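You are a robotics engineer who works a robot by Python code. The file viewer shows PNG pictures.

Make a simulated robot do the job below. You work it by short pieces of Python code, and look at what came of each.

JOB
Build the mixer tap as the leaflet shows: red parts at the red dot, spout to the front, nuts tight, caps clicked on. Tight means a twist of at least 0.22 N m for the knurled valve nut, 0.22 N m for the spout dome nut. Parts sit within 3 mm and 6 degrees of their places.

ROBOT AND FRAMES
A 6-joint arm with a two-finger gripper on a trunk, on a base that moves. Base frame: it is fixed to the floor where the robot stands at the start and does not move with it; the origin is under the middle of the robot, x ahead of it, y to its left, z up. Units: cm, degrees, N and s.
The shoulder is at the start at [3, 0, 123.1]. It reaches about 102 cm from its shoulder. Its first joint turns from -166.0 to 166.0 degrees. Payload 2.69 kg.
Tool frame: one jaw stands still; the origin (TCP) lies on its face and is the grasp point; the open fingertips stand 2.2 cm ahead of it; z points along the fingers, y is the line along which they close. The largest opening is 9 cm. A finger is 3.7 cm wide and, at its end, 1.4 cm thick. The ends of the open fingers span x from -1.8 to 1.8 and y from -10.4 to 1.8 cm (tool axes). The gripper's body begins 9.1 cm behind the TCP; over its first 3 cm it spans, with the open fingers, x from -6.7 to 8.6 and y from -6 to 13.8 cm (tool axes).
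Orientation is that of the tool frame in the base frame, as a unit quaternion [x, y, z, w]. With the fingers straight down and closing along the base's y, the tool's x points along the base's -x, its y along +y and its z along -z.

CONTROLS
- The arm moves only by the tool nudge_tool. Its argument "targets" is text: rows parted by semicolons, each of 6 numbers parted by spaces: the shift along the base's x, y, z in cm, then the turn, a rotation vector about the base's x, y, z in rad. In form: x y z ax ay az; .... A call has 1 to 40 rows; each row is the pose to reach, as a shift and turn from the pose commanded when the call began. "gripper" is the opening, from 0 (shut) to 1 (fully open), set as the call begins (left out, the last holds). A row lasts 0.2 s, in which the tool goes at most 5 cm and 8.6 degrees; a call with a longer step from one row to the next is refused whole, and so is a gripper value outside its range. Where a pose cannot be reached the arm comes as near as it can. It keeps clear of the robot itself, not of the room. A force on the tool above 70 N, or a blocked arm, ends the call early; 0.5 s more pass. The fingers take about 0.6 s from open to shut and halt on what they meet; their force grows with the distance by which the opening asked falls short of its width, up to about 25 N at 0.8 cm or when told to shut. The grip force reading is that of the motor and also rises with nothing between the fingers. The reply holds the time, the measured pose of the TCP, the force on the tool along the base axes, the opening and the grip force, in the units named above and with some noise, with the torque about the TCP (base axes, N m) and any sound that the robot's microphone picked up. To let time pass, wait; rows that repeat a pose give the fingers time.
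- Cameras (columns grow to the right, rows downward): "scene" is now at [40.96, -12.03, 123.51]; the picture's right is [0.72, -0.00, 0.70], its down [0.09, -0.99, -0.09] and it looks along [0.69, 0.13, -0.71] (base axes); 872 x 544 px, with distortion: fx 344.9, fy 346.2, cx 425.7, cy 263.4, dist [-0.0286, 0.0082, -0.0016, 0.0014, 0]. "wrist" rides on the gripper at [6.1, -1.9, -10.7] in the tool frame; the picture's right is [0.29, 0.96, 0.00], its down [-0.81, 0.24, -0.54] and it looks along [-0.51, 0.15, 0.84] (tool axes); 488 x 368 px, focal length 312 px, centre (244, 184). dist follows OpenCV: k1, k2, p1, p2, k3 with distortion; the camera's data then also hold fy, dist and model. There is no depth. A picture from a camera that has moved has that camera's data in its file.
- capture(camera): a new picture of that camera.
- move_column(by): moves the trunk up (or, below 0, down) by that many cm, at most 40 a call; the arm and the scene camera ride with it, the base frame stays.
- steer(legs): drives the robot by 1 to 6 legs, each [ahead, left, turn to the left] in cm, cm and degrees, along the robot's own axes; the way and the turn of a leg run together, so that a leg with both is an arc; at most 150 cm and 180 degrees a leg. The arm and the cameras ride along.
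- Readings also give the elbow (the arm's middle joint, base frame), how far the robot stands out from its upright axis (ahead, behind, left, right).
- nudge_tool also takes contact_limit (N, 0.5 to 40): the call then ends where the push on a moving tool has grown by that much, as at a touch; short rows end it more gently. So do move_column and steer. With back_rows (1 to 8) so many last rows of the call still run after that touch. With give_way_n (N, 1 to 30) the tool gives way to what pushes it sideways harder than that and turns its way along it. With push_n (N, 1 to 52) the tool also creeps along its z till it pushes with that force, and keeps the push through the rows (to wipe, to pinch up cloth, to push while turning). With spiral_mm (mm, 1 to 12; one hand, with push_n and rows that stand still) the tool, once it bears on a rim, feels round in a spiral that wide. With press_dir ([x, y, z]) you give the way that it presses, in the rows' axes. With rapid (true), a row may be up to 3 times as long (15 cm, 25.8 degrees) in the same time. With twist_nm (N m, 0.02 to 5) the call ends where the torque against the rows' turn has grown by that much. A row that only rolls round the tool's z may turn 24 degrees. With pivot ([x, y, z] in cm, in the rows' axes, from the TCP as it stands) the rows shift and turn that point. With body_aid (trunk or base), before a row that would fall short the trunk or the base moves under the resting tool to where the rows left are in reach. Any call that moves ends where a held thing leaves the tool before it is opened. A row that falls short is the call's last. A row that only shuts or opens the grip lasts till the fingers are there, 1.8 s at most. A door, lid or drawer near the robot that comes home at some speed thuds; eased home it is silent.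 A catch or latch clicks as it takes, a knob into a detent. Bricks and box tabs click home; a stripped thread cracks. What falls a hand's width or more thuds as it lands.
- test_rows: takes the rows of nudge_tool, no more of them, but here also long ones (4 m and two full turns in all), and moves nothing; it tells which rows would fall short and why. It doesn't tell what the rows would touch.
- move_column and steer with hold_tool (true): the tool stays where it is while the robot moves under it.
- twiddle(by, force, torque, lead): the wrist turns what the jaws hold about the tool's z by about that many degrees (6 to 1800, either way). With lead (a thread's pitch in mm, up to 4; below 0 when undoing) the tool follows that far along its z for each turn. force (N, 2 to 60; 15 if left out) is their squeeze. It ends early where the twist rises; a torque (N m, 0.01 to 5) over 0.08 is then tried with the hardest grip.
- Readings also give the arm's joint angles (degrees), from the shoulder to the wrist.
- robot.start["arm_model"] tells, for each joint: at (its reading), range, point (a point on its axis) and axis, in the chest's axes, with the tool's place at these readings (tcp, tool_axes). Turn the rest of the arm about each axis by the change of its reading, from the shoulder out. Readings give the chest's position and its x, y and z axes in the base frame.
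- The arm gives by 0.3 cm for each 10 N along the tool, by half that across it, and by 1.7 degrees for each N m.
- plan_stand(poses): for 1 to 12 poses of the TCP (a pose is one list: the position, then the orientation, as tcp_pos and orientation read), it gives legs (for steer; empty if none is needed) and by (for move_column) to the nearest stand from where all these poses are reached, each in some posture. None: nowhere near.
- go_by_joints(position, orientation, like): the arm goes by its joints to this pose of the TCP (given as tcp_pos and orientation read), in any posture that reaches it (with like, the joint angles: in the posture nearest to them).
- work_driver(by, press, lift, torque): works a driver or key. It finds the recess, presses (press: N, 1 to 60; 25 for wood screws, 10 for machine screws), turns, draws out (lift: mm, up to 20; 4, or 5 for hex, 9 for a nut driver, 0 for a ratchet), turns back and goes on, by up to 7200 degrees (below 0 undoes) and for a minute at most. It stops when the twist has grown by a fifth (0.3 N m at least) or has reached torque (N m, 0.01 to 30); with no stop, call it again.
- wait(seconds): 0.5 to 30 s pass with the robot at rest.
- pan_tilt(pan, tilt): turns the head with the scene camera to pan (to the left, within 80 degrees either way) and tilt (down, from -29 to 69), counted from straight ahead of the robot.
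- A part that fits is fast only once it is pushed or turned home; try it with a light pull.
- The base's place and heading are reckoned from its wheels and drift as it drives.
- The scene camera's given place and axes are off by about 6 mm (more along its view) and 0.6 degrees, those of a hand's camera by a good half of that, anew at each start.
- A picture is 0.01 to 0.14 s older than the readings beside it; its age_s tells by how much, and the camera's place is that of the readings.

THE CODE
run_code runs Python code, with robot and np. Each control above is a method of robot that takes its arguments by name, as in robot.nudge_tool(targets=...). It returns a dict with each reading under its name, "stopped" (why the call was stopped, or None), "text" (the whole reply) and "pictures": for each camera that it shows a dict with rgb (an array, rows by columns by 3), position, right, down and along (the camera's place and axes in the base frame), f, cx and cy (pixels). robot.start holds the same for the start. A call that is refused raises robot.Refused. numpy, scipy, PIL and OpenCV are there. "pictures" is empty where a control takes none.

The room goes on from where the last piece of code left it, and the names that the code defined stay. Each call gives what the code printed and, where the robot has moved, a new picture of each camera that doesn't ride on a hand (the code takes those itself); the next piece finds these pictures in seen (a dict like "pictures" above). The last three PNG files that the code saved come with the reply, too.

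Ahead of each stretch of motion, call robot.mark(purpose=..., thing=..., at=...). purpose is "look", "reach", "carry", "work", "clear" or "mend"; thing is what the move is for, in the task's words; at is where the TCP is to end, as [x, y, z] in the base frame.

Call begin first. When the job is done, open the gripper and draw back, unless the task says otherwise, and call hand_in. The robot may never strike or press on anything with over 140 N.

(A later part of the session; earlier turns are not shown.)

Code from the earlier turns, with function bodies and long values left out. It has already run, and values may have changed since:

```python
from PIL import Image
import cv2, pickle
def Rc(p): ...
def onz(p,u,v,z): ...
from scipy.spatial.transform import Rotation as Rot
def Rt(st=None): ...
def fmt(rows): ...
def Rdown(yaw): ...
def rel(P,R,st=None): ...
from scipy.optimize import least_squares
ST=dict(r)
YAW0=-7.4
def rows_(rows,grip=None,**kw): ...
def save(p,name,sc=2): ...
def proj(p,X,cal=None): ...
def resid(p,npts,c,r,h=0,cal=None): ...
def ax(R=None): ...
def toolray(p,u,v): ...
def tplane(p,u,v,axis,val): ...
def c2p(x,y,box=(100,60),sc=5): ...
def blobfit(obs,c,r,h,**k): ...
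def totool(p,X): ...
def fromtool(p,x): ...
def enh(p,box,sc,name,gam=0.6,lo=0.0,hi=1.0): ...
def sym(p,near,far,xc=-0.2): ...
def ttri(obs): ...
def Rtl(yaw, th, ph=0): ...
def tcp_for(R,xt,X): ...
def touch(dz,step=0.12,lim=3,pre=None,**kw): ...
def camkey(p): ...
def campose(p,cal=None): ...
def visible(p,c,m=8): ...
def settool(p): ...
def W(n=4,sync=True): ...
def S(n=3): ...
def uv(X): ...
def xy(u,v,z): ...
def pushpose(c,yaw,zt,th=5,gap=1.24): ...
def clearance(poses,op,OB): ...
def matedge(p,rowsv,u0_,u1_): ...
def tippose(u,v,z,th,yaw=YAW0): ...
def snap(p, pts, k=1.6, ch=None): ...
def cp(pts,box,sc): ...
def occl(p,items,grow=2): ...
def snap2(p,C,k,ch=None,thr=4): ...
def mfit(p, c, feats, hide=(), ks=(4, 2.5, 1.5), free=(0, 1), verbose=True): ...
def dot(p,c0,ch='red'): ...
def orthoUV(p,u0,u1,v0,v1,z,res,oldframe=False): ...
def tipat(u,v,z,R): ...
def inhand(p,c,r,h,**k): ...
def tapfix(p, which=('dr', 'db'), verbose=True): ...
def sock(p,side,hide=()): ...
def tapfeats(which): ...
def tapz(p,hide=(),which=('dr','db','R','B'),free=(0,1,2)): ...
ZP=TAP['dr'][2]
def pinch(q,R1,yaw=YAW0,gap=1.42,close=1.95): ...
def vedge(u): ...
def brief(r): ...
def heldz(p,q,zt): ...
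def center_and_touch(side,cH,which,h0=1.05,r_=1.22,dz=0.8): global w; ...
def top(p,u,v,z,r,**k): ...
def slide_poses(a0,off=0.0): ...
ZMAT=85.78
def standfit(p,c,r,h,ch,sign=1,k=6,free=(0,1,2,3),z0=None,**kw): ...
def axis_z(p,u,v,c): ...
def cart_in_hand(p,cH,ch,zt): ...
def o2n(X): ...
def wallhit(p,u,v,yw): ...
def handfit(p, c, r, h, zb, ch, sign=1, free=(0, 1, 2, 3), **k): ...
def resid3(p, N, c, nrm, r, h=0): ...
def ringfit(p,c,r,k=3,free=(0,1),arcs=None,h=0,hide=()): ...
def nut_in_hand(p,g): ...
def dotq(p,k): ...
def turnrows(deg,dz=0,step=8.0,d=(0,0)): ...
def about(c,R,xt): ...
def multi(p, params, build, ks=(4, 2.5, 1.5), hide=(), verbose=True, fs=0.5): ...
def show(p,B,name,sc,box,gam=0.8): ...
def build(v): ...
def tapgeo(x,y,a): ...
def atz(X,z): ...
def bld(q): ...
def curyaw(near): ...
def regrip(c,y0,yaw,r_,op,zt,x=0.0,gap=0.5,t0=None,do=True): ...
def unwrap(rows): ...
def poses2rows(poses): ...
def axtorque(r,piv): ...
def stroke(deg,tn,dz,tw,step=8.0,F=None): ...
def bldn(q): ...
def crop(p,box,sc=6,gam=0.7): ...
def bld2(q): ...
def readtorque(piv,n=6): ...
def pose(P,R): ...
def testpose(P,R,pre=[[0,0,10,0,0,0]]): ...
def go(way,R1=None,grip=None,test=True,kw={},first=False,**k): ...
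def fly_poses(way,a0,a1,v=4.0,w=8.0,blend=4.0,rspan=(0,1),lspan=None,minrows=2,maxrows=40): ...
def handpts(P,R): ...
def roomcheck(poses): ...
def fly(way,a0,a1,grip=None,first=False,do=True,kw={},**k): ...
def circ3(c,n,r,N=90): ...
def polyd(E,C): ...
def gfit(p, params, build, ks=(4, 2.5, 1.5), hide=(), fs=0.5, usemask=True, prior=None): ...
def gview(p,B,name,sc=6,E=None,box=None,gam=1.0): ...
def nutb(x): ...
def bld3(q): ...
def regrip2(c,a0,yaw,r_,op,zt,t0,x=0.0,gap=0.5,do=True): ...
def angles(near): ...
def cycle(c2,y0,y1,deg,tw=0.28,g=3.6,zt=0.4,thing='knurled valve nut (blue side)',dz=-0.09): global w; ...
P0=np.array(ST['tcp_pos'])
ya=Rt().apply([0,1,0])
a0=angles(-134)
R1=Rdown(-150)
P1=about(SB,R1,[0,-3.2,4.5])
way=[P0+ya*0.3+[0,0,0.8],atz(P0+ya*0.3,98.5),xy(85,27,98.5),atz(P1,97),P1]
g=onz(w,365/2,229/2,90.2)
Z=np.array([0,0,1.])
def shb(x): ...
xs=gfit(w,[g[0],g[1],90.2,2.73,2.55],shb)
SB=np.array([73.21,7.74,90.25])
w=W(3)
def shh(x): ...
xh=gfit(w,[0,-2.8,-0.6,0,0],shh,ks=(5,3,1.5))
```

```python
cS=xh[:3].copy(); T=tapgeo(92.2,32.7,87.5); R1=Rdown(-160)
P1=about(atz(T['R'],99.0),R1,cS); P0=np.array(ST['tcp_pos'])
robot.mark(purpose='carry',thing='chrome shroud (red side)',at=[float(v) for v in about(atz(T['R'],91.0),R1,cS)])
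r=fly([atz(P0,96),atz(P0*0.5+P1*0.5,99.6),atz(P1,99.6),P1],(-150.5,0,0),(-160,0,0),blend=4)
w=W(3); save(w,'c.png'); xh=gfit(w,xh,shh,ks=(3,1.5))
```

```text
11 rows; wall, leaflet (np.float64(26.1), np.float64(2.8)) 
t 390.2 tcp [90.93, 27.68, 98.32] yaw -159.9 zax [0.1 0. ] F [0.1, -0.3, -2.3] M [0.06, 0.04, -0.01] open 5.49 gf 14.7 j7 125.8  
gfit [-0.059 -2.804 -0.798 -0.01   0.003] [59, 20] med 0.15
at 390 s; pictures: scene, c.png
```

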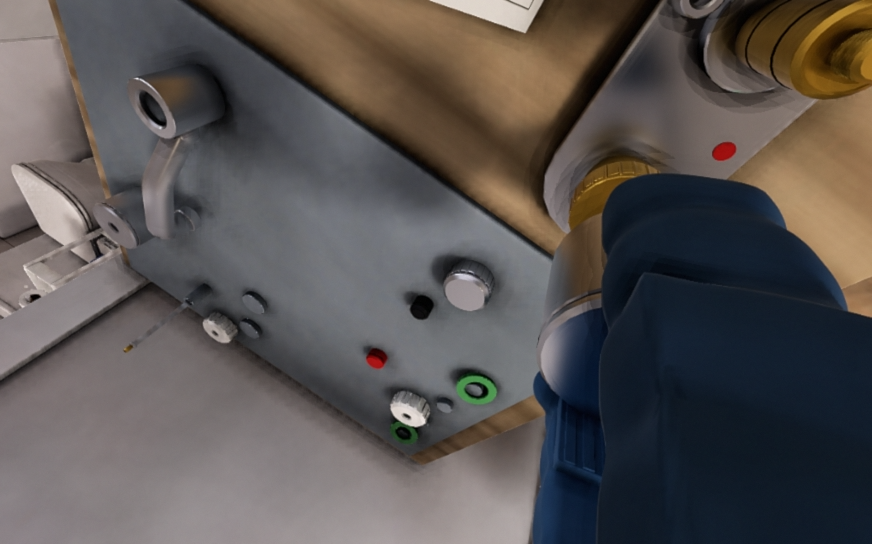

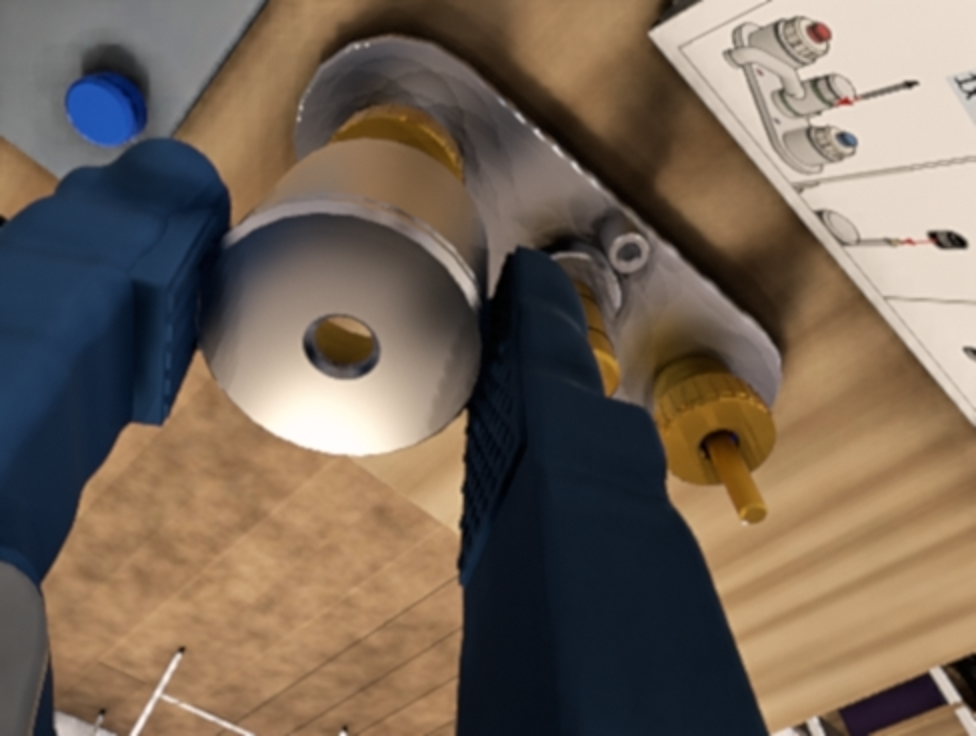

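```python
ZN=90.25
def tapb(q,which):
    T=tapgeo(*q[:3]); dz=q[3]; F={
     'sR':(atz(T['R'],93.85+dz),Z,0.46,(180,100)),'sB':(atz(T['B'],93.85+dz),Z,0.46,(180,100)),
     'stud':(atz(T['P'],ZP+7.82+dz),Z,0.48,(180,100)),'post':(atz(T['P'],ZP+6.46+dz),Z,1.056,[(120,40),(-120,40)]),
     'G':(atz(T['G'],ZP+2.0+dz),Z,0.74,None),'Gh':(atz(T['G'],ZP+2.0+dz),Z,0.33,None),
     'nR':(atz(T['R'],ZN-0.08+dz),Z,2.2,[(135,35),(-135,35)]),'nB':(atz(T['B'],ZN-0.08+dz),Z,2.2,[(135,35),(-135,35)]),
     'nRb':(atz(T['R'],ZN-1.6+dz),Z,2.2,(0,55)),'nBb':(atz(T['B'],ZN-1.6+dz),Z,2.2,(0,55)),
     'dr':(atz(T['dr'],ZP+dz),Z,0.425,None),'db':(atz(T['db'],ZP+dz),Z,0.425,None),
     'col':(atz(T['P'],ZP+1.48+dz),Z,1.94,(0,70))}
    return [F[k] for k in which]
wh=['sB','G','Gh','nB','nRb','nBb']
hd=[tuple(fromtool(w,xh[:3]))+(2.73,4.42)]
qq=gfit(w,[92.2,32.7,87.5,0],lambda q:tapb(q,wh),ks=(5,3,2,1.5),hide=hd); gview(w,tapb(qq,wh),'c.png',sc=4,E=gfit.E,gam=0.8)
T=tapgeo(*qq[:3]); print(T['R'],fromtool(w,xh[:3]))
```

```text
gfit [92.061 32.456 87.157  0.063] [50, 90, 77, 34, 26, 23] med 0.49
[91.69  24.79  89.007] [91.738 25.13  99.153]
at 390 s; pictures: c.png
```

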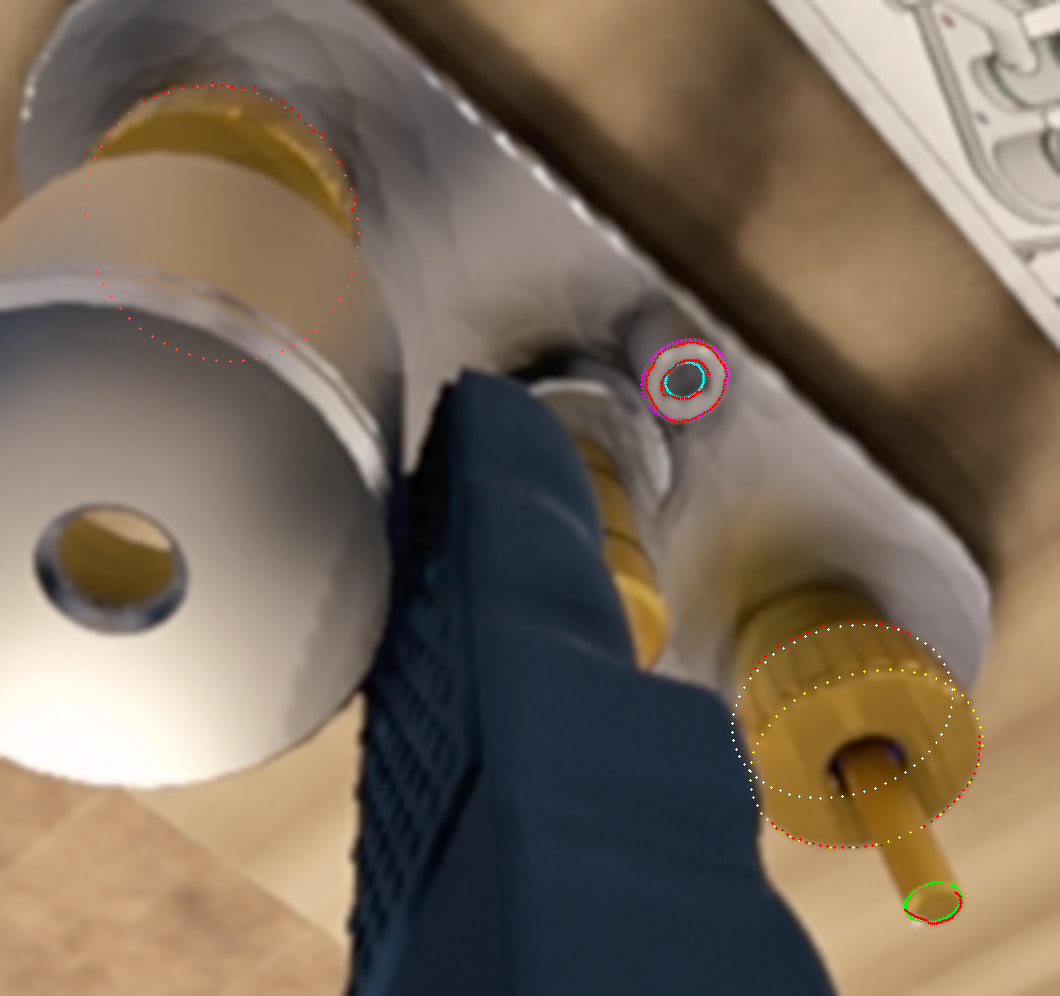

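```python
d=T['R']-fromtool(w,xh[:3]); dz=94.62+qq[3]-fromtool(w,xh[:3])[2]
rows=[[d[0],d[1],dz*f] for f in (0.12,0.25,0.38,0.5,0.62,0.74,0.85,0.93,0.97,1.0)]
r=rows_(rows,contact_limit=2.5)
w=W(3); save(w,'c.png'); xh=gfit(w,xh,shh,ks=(3,1.5)); ch=fromtool(w,xh[:3]); hd=[tuple(ch)+(2.73,4.42)]
wh=['sB','G','Gh','nB','nBb']
q2=gfit(w,qq,lambda q:tapb(q,wh),ks=(3,2,1.5),hide=hd,prior=lambda q:[(q[2]-qq[2])*20]); T=tapgeo(*q2[:3]); print(ch,T['R'])
gview(w,[(ch,Z,0.68,None),(atz(ch,93.85+q2[3]),Z,0.46,None)],'d.png',sc=10,gam=0.6)
```

```text
t 393.5 tcp [90.67, 27.26, 93.68] yaw -160.0 zax [-0.   0.2] F [0.0, -0.1, -1.5] M [0.01, 0.02, 0.01] open 5.49 gf 15.1 j7 126.4  
gfit [-0.062 -2.801 -0.795 -0.009 -0.   ] [59, 18] med 0.13
gfit [92.098 32.629 87.153 -0.143] [50, 66, 77, 25, 6] med 0.35
[91.706 24.791 94.405] [91.727 24.963 89.007]
at 394 s; pictures: scene, c.png, d.png
```

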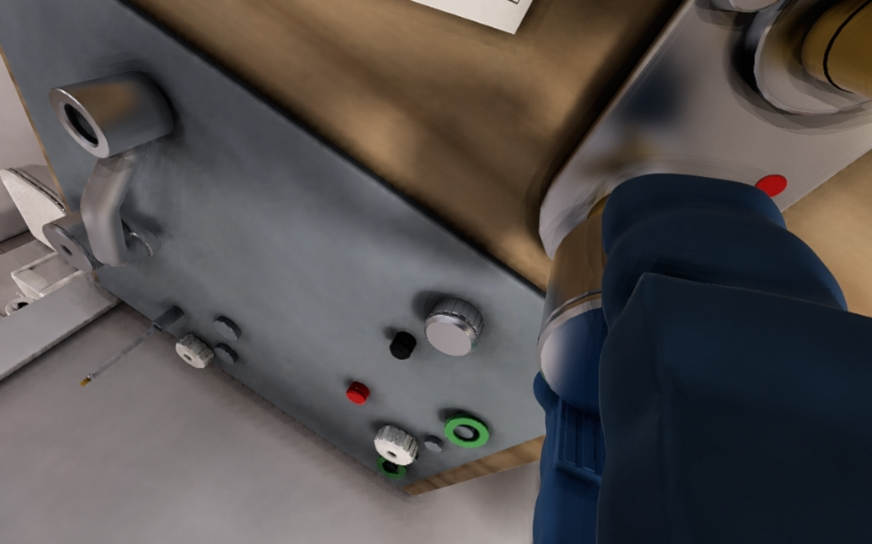

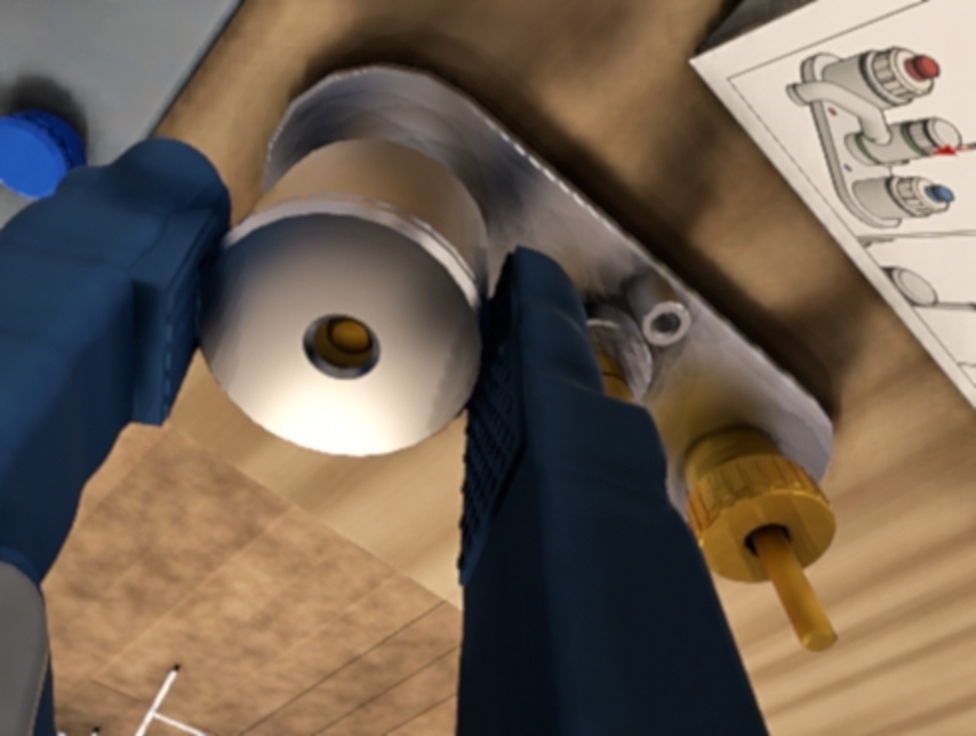

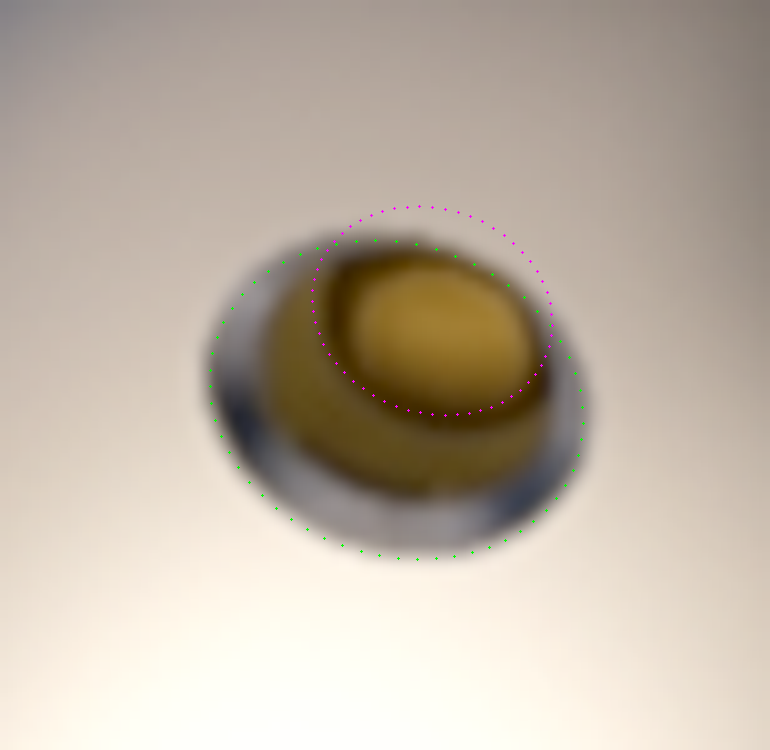

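```python
def gbox(p,B):
    a=np.concatenate([proj(p,circ3(*b[:3],N=120)) for b in B]); return np.array([int(a[:,0].min()-20),int(a[:,1].min()-20)])
bx=gbox(w,[(ch,Z,0.68,None),(atz(ch,93.85+q2[3]),Z,0.46,None)]); px=(np.array([443,338])+0.5)/10-0.5+bx
st=onz(w,*px,93.92+q2[3]); print(st-ch, T['R']-ch)
d=(st-ch)*0.9; d[2]=0
rows=[list(d+[0,0,-z]) for z in (0.03,0.12,0.22,0.32,0.42,0.55,0.7,1.0,1.4,1.8,2.2,2.6,2.95,3.2,3.35,3.45,3.55,3.65,3.75,3.85,3.95,4.05)]
r=rows_(rows,contact_limit=3.5)
w=W(3); save(w,'c.png'); xh=gfit(w,xh,shh,ks=(3,1.5)); print(fromtool(w,xh[:3]))
```

```text
[ 0.031  0.08  -0.628] [ 0.021  0.173 -5.398]
t 398.1 tcp [90.87, 27.22, 90.08] yaw -160.0 zax [-0.2  0.2] F [-0.9, -0.2, 1.4] M [0.06, 0.02, 0.02] open 5.49 gf 14.7 j7 126.4 STOP stopped in row 20: the force on the tool changed by as much as was ask 
gfit [-0.084 -2.804 -0.754  0.001  0.008] [53, 17] med 0.24
[91.813 24.884 90.901]
at 398 s; pictures: scene, c.png
```

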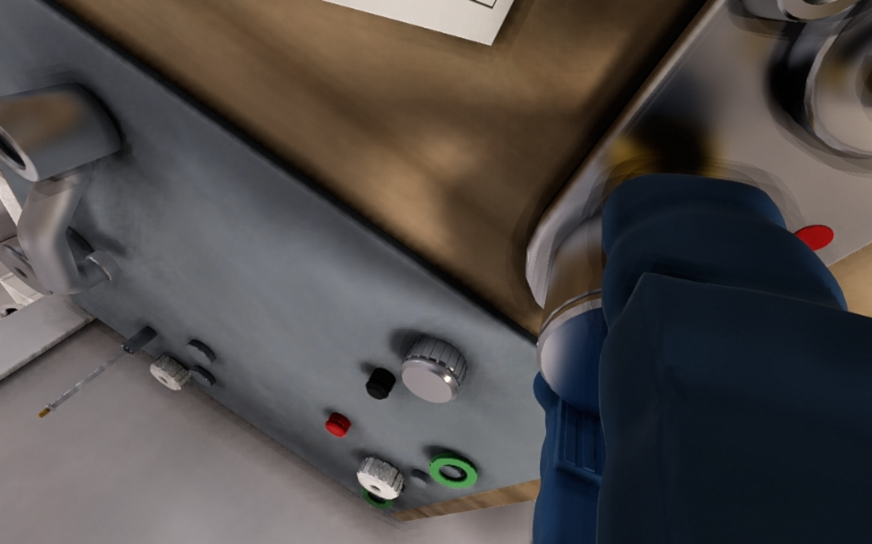

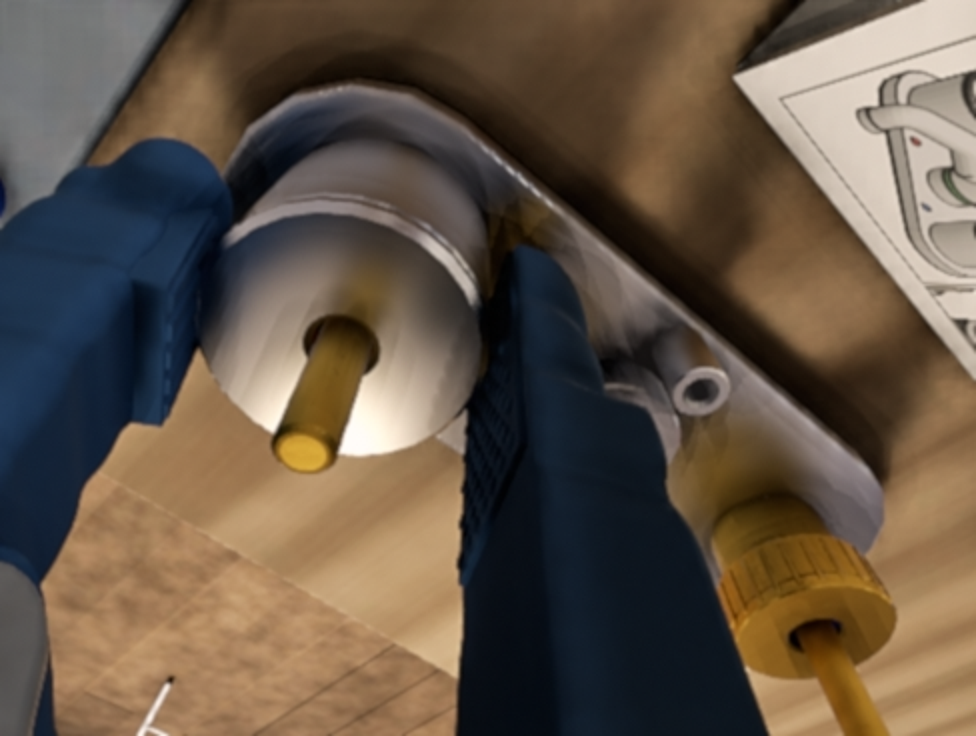

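```python
SA=xy(52.7,6.2,90.25)
for yaw in (-158,-150):
    R1=Rdown(yaw); print(yaw,testpose(about(SA,R1,[0,-3.2,-0.6]),R1)[:150])
```

```text
-158 every row is in reach
-150 every row is in reach
at 398 s; pictures: scene
```

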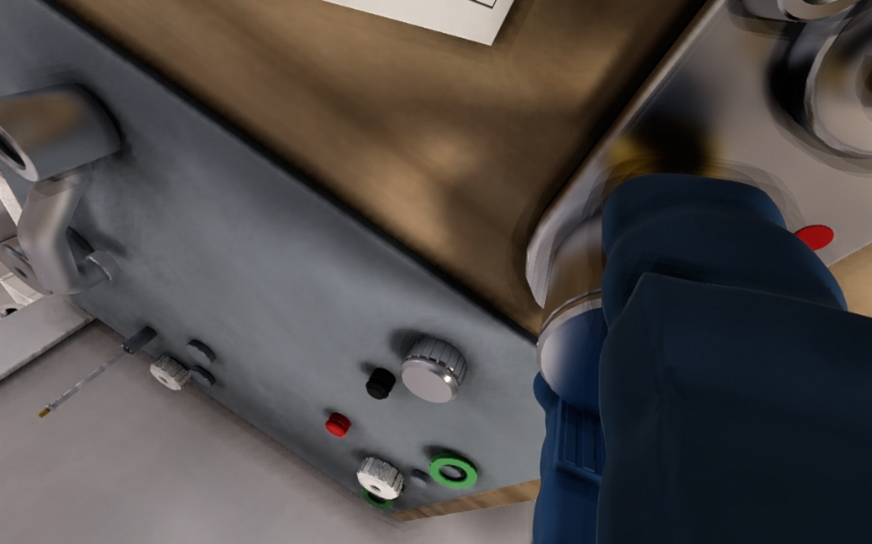

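```python
P0=np.array(ST['tcp_pos']); ya=Rt().apply([0,1,0]); R1=Rdown(-156); P1=about(SA,R1,[0,-3.2,4.5])
robot.mark(purpose='reach',thing='chrome shroud (second)',at=[float(v) for v in about(SA,R1,[0,-2.8,-0.6])])
way=[P0+ya*0.3+[0,0,0.8],atz(P0+ya*0.3,98.5),xy(80,25,98.3),atz(P1,97),P1]
r=fly(way,(-160,0,0),(-156,0,0),grip=6.7,first=True,blend=3)
w=W(3); save(w,'c.png')
def shb(x):
    c=np.array(x[:3]); return [(c,Z,2.56,[(0,75),(180,60)]),(c-4.42*Z,Z,2.72,(0,45))]
xs=gfit(w,SA,shb,ks=(6,4,2,1.5)); gview(w,shb(xs),'d.png',E=gfit.E,gam=0.8,sc=4); print(uv(xs))
```

```text
19 rows; wall, leaflet (np.float64(15.8), np.float64(3.5)) 
t 403.2 tcp [51.84, 2.09, 94.84] yaw -155.7 zax [ 0.1 -0.1] F [-0.8, 0.0, 0.2] M [-0.02, -0.02, 0.01] open 6.68 gf 0.1 j7 155.1  
gfit [52.831 -0.676 90.324] [65, 11] med 0.19
[52.478  6.134 90.324]
at 403 s; pictures: scene, c.png, d.png
```

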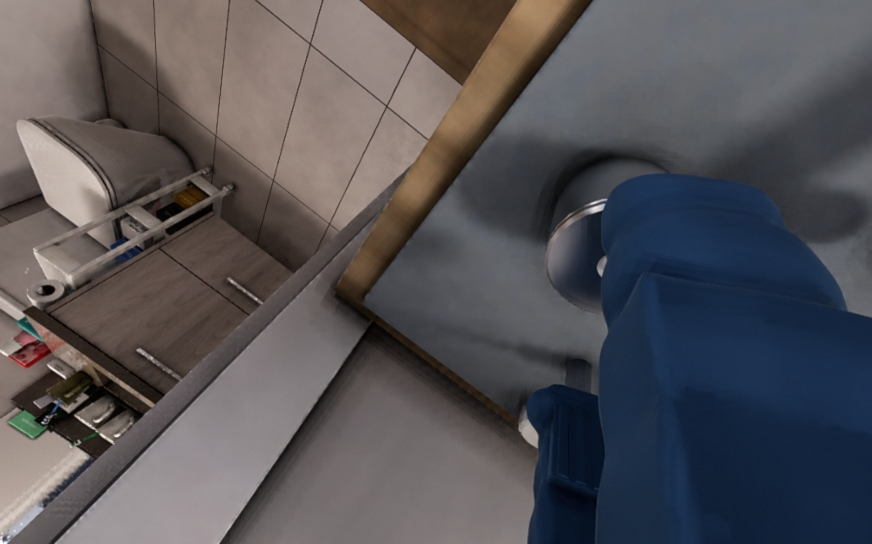

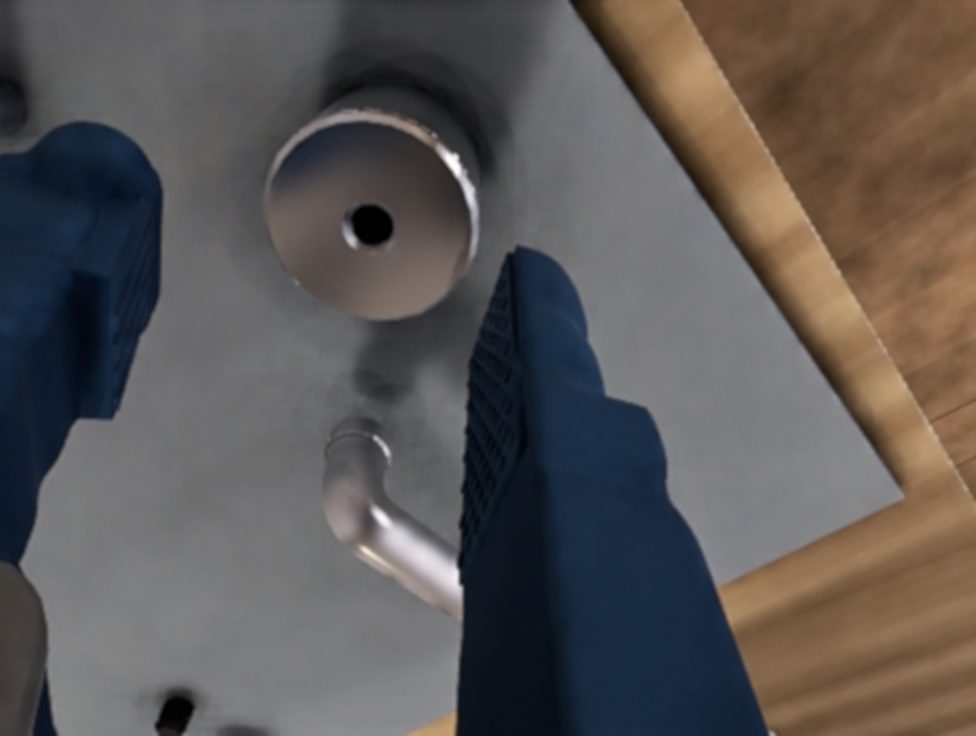

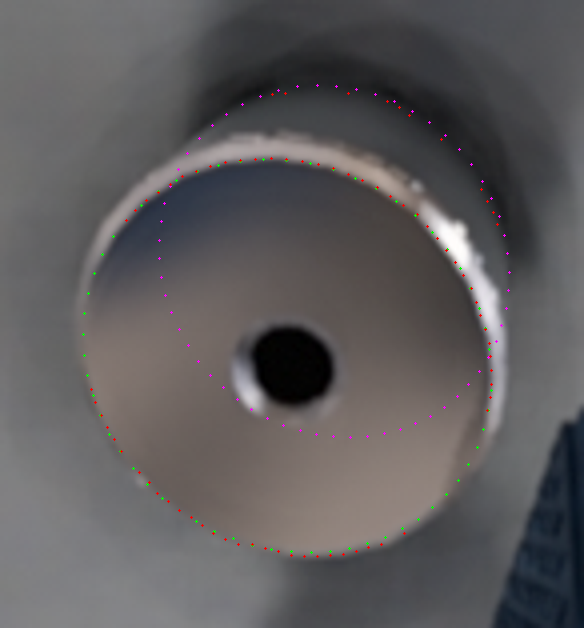

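```python
SA=np.array([xs[0],xs[1],90.25])
r=go([about(SA,R1,[0,-3.2,0.0]),about(SA,R1,[0,-2.9,-0.6])],R1,v=1.6,blend=0.5)
r=rows_([list(Rt().apply([0,-0.08,0]))]*2,grip=4.9)
w=W(3); xh=gfit(w,[0,-2.8,-0.7,0,0],shh,ks=(5,3,1.5))
assert 5.3<r['opening']<5.6 and abs(xh[0])<0.4
cS=xh[:3].copy(); T=tapgeo(92.1,32.55,87.15); R1=Rdown(-168)
P1=about(atz(T['B'],99.0),R1,cS); P0=np.array(ST['tcp_pos'])
robot.mark(purpose='carry',thing='chrome shroud (blue side)',at=[float(v) for v in about(atz(T['B'],91.0),R1,cS)])
r=fly([atz(P0,99),xy(80,27,100),xy(87,42,100),atz(P1,99.8),P1],(-156,0,0),(-168,0,0),blend=5,rspan=(0.3,1))
w=W(3); save(w,'c.png'); xh=gfit(w,xh,shh,ks=(3,1.5))
```

```text
t 404.7 tcp [51.61, 1.88, 89.43] yaw -156.2 zax [-0.1 -0.2] F [0.1, 0.1, -0.4] M [0.02, 0.0, -0.01] open 6.68 gf 0.0 j7 155.6  
t 405.6 tcp [51.68, 1.74, 89.46] yaw -156.2 zax [ 0.  -0.2] F [-1.1, -1.1, -0.6] M [0.0, 0.01, 0.04] open 5.51 gf 19.4 j7 155.7  
gfit [-0.149 -2.807 -0.709  0.021 -0.007] [65, 17] med 0.29
23 rows; wall, leaflet (np.float64(15.5), np.float64(4.4)) 
t 408.3 tcp [72.87, 11.4, 99.7] yaw -158.0 zax [-0.3 -0.2] F [0.0, 0.3, 0.3] M [0.07, -0.04, -0.01] open 4.94 gf 0.1 j7 147.2 STOP stopped in row 12: the held thing left the tool; the commanded pose is 
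gfit [-0.193 -3.169  0.282  0.198  1.198] [4] med 0.0
at 409 s; pictures: scene, c.png
```

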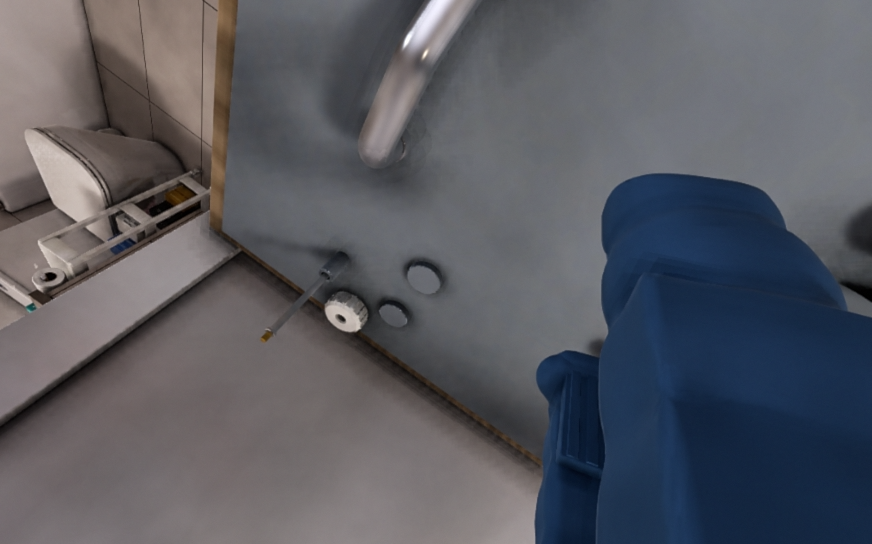

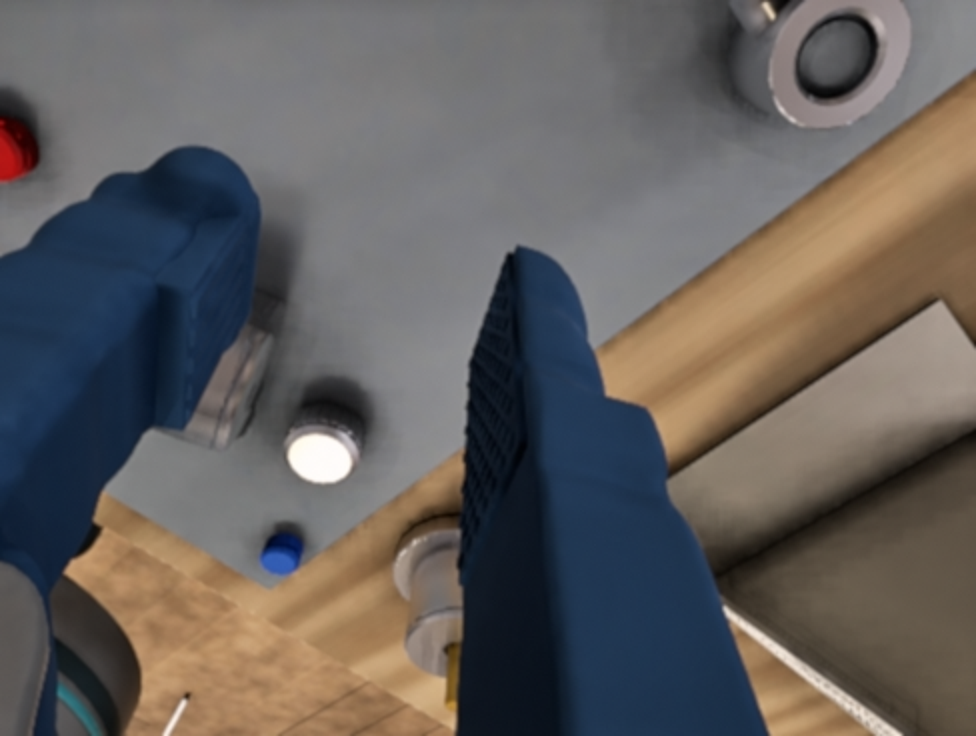

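```python
print(r['text'])
w=W(1); save(w,'c.png')
import time; time.sleep(1.0)
w=W(1); save(w,'d.png')
```

```text
clock: 408.3
tcp_pos: [72.87, 11.4, 99.7]
orientation: [-0.191, 0.982, -0.001, -0.003]
ft_force: [0.0, 0.3, 0.3]
moment: [0.07, -0.04, -0.01]
opening: 4.94
grasp_force: 0.1
joint angles: [2.6, 42.2, 0.0, 98.8, 0.5, 38.5, 147.2]
elbow: [99.96, 6.87, 150.68]
joints allow a turn about the tool's z of: [20.0, -320.0]
trunk travel left (down, up): [-30.0, 24.0]
robot x, y, heading: [132.71, 1.03, 172.6]
stands out: [70.5, 27.0, 27.0, 27.0]
chest position: [131.93, 0.94, 123.04]
chest axes: [[-0.9909, 0.1343, -0.0045], [-0.1343, -0.9909, -0.0003], [-0.0045, 0.0003, 1.0]]
head pan, tilt: [21.9, 38.1]
stopped in row 12: the held thing left the tool; the commanded pose is now the measured one
at 409 s; pictures: c.png, d.png
```

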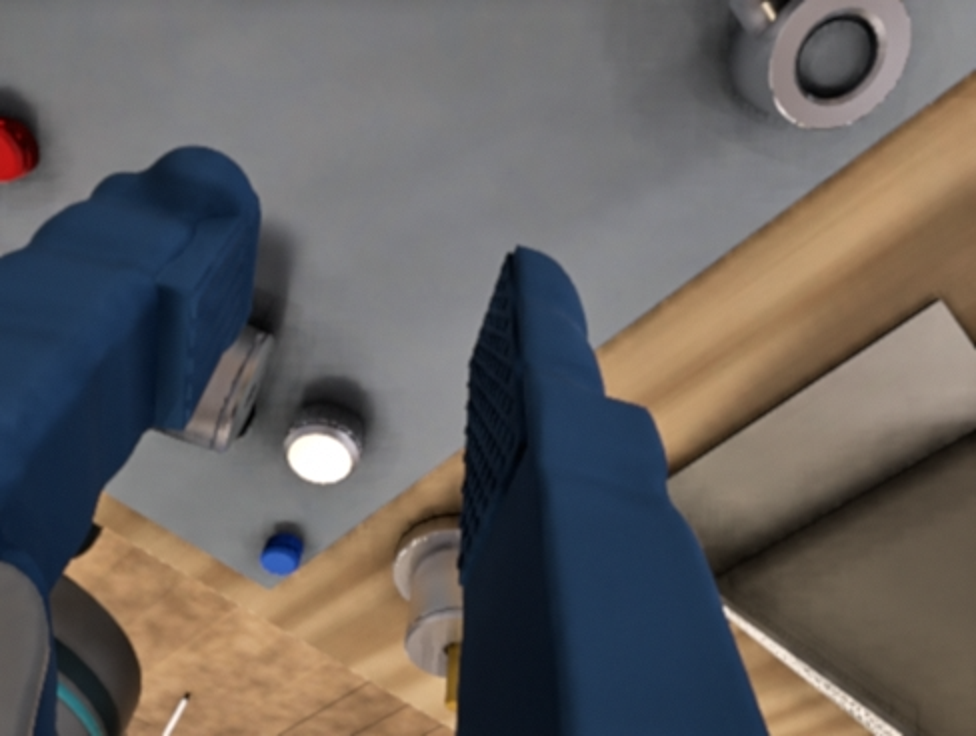

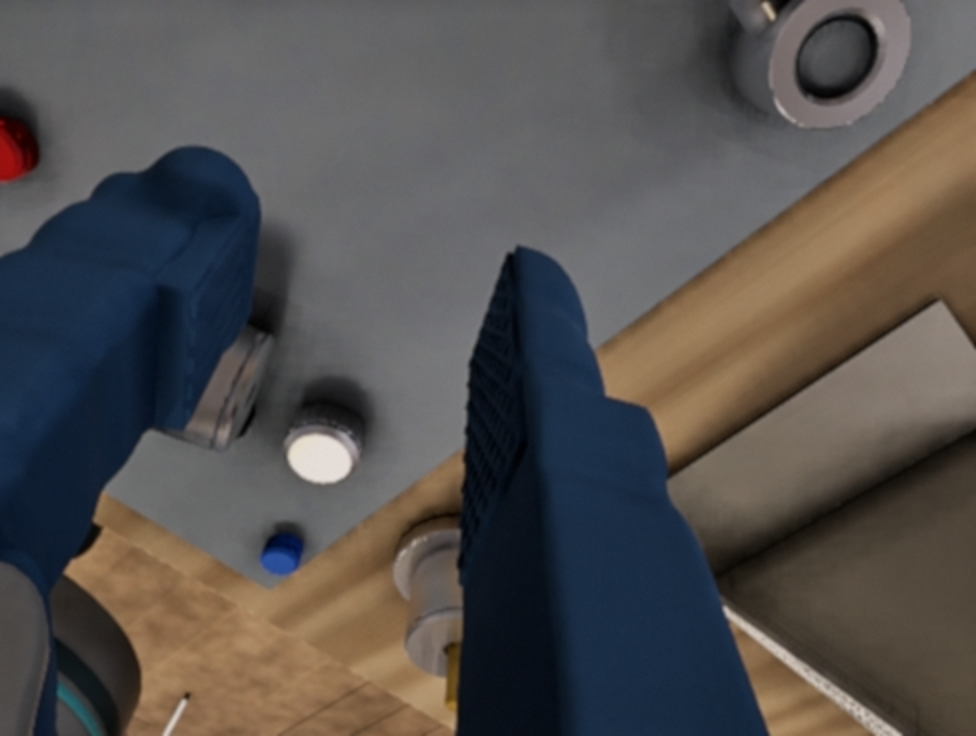

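```python
robot.mark(purpose='mend',thing='fallen chrome shroud',at=[float(v) for v in ST['tcp_pos']])
r=rows_([[0,0,0]],grip=8.6)
w=W(3); save(w,'c.png'); Image.fromarray(crop(w,(0,100,200,310),5,0.75)).save('d.png')
```

```text
t 410.9 tcp [72.78, 11.4, 99.84] yaw -158.0 zax [-0.4 -0.3] F [-0.1, 0.3, -0.1] M [0.01, -0.02, 0.01] open 8.65 gf 0.1 j7 147.1  {'mean force': [-0.1, -0.07, 0.05]}
at 411 s; pictures: scene, c.png, d.png
```

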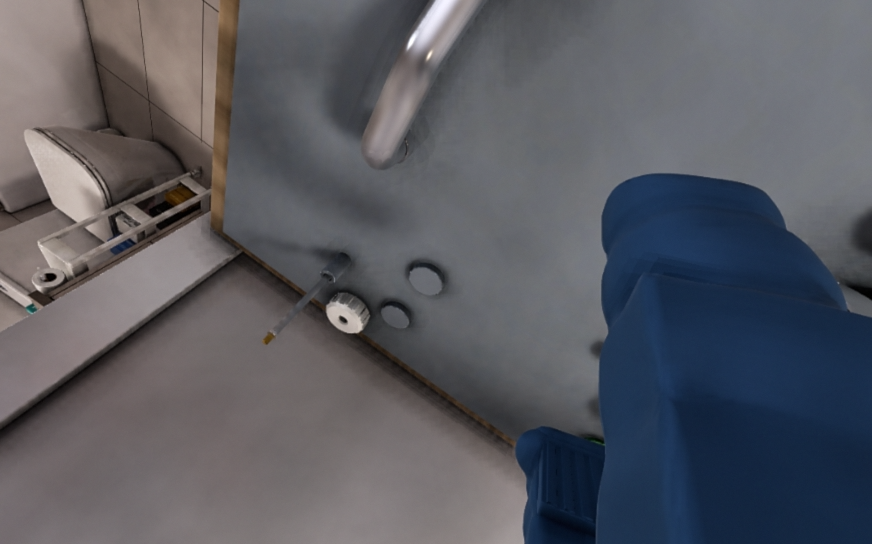

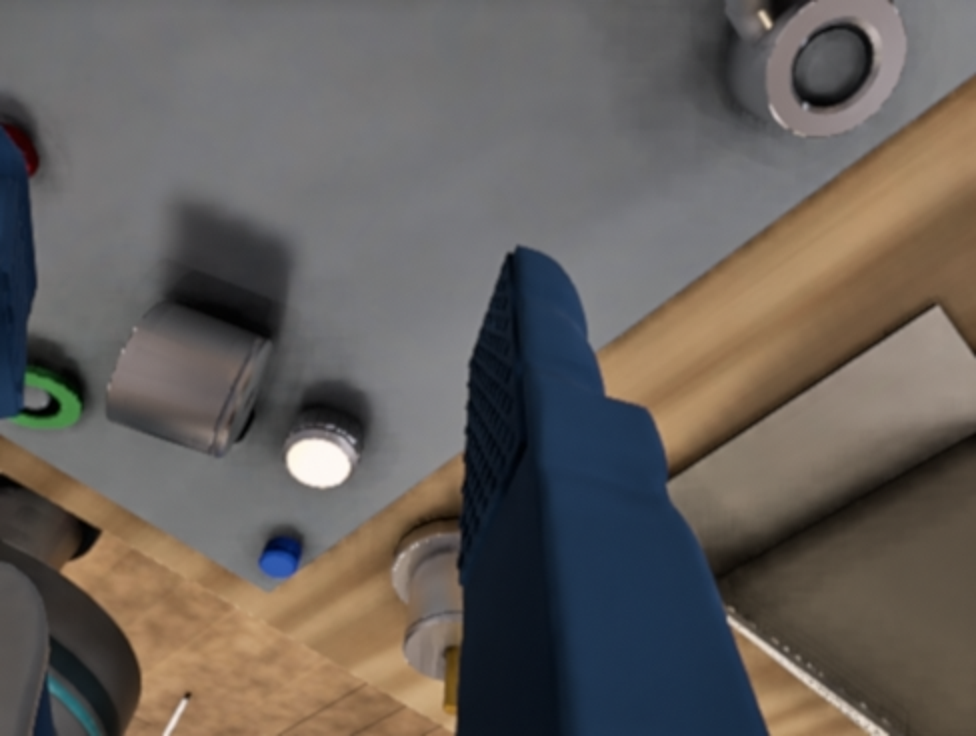

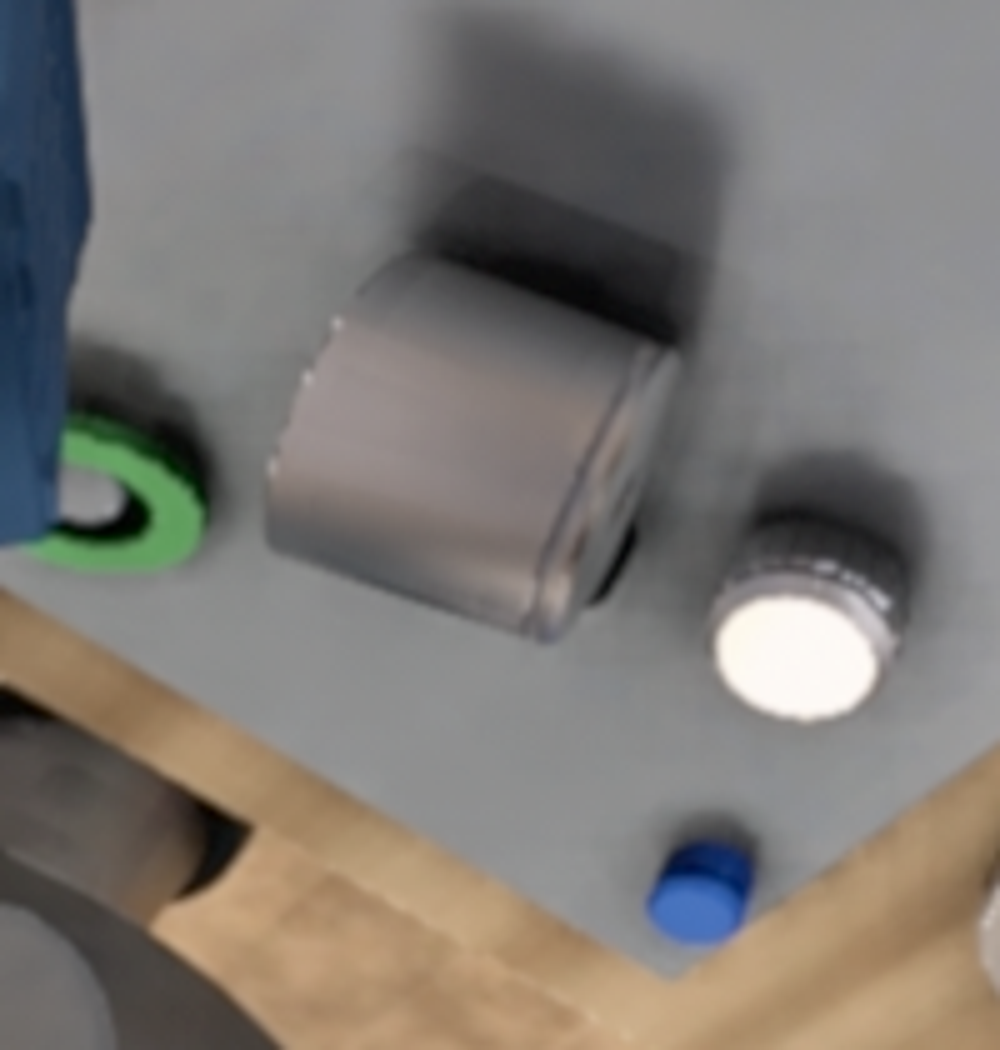

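```python
def hullc(p,X,n=120):
    h=cv2.convexHull(proj(p,X).astype(np.float32)).reshape(-1,2).astype(float); h=np.r_[h,h[:1]]
    s=np.r_[0,np.cumsum(np.linalg.norm(np.diff(h,axis=0),axis=1))]; t=np.linspace(0,s[-1],n,endpoint=False); return np.c_[np.interp(t,s,h[:,0]),np.interp(t,s,h[:,1])]
def lying(x):
    a=np.array([np.cos(np.radians(x[2])),np.sin(np.radians(x[2])),0]); c=np.array([x[0],x[1],ZMAT+2.69])
    def cc(c,r):
        t=np.linspace(0,2*np.pi,72,endpoint=False); return c+r*(np.outer(np.cos(t),np.cross(a,Z))+np.outer(np.sin(t),Z))
    return np.concatenate([cc(c-2.21*a,2.72),cc(c+2.04*a,2.72),cc(c+2.21*a,2.56)])
def hfit(p,x,build,ks=(6,4,2,1.5),keep=None):
    x=np.array(x,float); m=occl(p,[])
    for k in ks:
        C=hullc(p,build(x)); E=snap2(p,C,k); E=E[~np.isnan(E[:,0])]; E=np.array([e for e in E if not m[int(round(e[1])),int(round(e[0]))]])
        if keep is not None: E=E[keep(E)]
        s=least_squares(lambda x:polyd(E,hullc(p,build(x),240)),x,loss='cauchy',f_scale=0.5,diff_step=1e-4); x=s.x
    hfit.E=E; print('hfit',x,len(E),np.median(np.abs(s.fun)).round(2)); return x
def hview(p,Xs,name,sc=5,gam=0.75,E=None,box=None):
    Cs=[hullc(p,X) for X in Xs]; a=np.concatenate(Cs); box=box or (int(a[:,0].min()-20),int(a[:,1].min()-20),int(a[:,0].max()+20),int(a[:,1].max()+20))
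    im=crop(p,box,sc,gam); cols=[(0,255,0),(255,0,255),(0,255,255),(255,255,0)]
    for i,C in enumerate(Cs):
        for q_ in C: cv2.circle(im,tuple(int(round(v)) for v in (q_-box[:2]+0.5)*sc-0.5),1,cols[i%4],-1)
    if E is not None:
        for q_ in E: cv2.circle(im,tuple(int(round(v)) for v in (q_-box[:2]+0.5)*sc-0.5),1,(255,0,0),-1)
    Image.fromarray(im).save(name)
def cyl(c,r,h): return np.concatenate([circ3(c,Z,r),circ3(np.array(c)-h*Z,Z,r)])
g=onz(w,95,189,ZMAT+2.69); A=onz(w,62,175,ZMAT+2.69); B_=onz(w,122,198,ZMAT+2.69); az=np.degrees(np.arctan2(*(B_-A)[1::-1])); print(g,az)
xl=hfit(w,[g[0],g[1],az],lying); print(uv([xl[0],xl[1],0]),xl[2]-YAW0)
hview(w,[lying(xl),cyl(xy(83.9,19.45,ZMAT+1.4),0.8,1.4),cyl(xy(85.4,24.8,ZMAT+2),1.6,2)],'c.png',E=hfit.E)
```

```text
[86.605  6.526 88.47 ] 101.64971655492356
hfit [ 86.561   6.656 103.259] 104 0.3
[84.983 17.749  0.   ] 110.6591426368167
at 411 s; pictures: c.png
```

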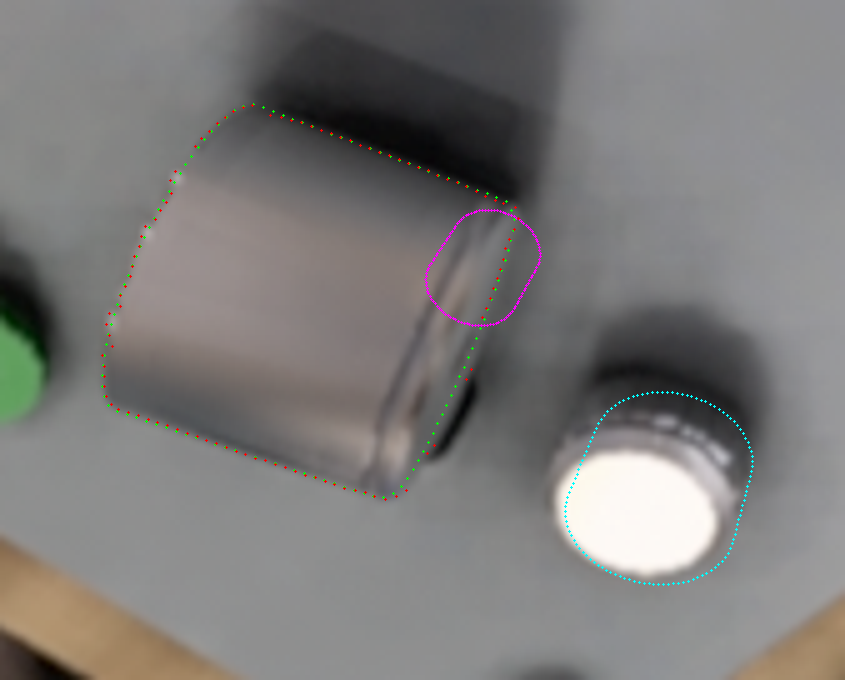

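```python
CL=np.array([xl[0],xl[1],ZMAT+2.69]); yl=xl[2]-180
RL=Rtl(yl,0,45); Pg=about(CL,RL,[0.05,-3.25,1.1]); Pp=about(CL,RL,[0.05,-3.25,7.0])
print(uv(Pg),uv(Pp))
ps=fly([atz(Pp,97.5)*0.6+np.array(ST['tcp_pos'])*0.4,Pp],(-158,0,0),(yl,0,45),do=False)
RP=Rtl(yl,0,-45); CP=xy(77,15,ZMAT+2.21); Pq=about(CP,RP,[0.05,-2.8,1.1]); print(uv(Pq))
print(robot.test_rows(targets=fmt([rel(Pp,RL),rel(Pg,RL),rel(Pg+[0,0,4],Rtl(yl,0,20)),rel(Pq+[0,0,3],Rtl(yl,0,-20)),rel(Pq,RP)]))['text'])
print(min(handpts(Pg,RL)[:,2]),min(handpts(Pq,RP)[:,2]))
```

```text
[81.655 17.364 89.212] [80.183 21.267 93.384]
13 rows; wall, leaflet (np.float64(27.6), np.float64(4.4)) 
[74.642 13.317 88.803]
every row is in reach
89.99027957955107 88.09606601717798
at 411 s; pictures: scene
```

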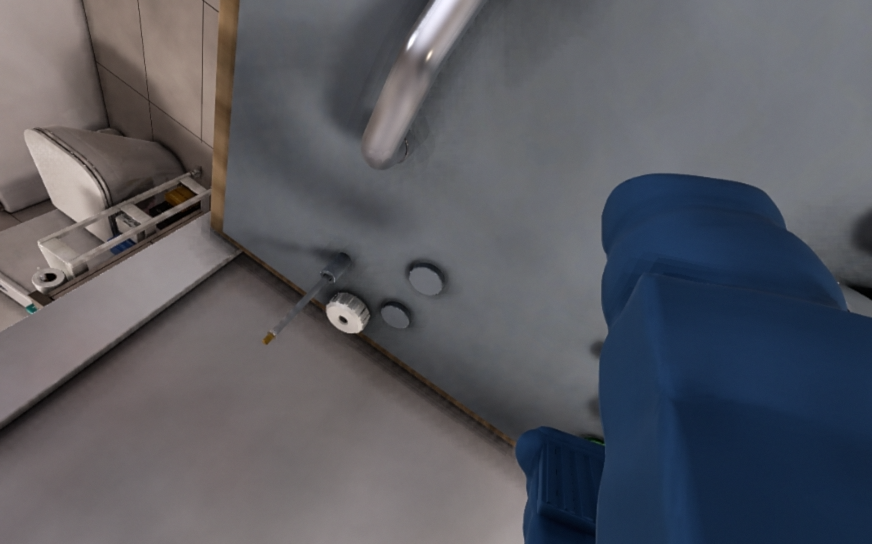

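```python
robot.mark(purpose='mend',thing='fallen chrome shroud',at=[float(v) for v in Pg])
r=fly([atz(Pp,97.5)*0.6+np.array(ST['tcp_pos'])*0.4,Pp],(-158,0,0),(yl,0,45),grip=6.7)
w=W(3); save(w,'c.png')
xl2=hfit(w,xl,lying); hview(w,[lying(xl2)],'d.png',E=hfit.E,sc=4); print(r['joint angles'])
```

```text
13 rows; wall, leaflet (np.float64(27.6), np.float64(4.4)) 
t 414.5 tcp [82.34, 10.66, 93.34] yaw -77.4 zax [  9.2 -39.6] F [-0.3, 0.2, -0.2] M [-0.01, -0.02, 0.01] open 6.72 gf 0.0 j7 22.8  
hfit [ 86.78    6.884 102.791] 97 0.27
[19.1, 57.0, 0.0, 95.9, 36.9, 65.0, 22.8]
at 415 s; pictures: scene, c.png, d.png
```

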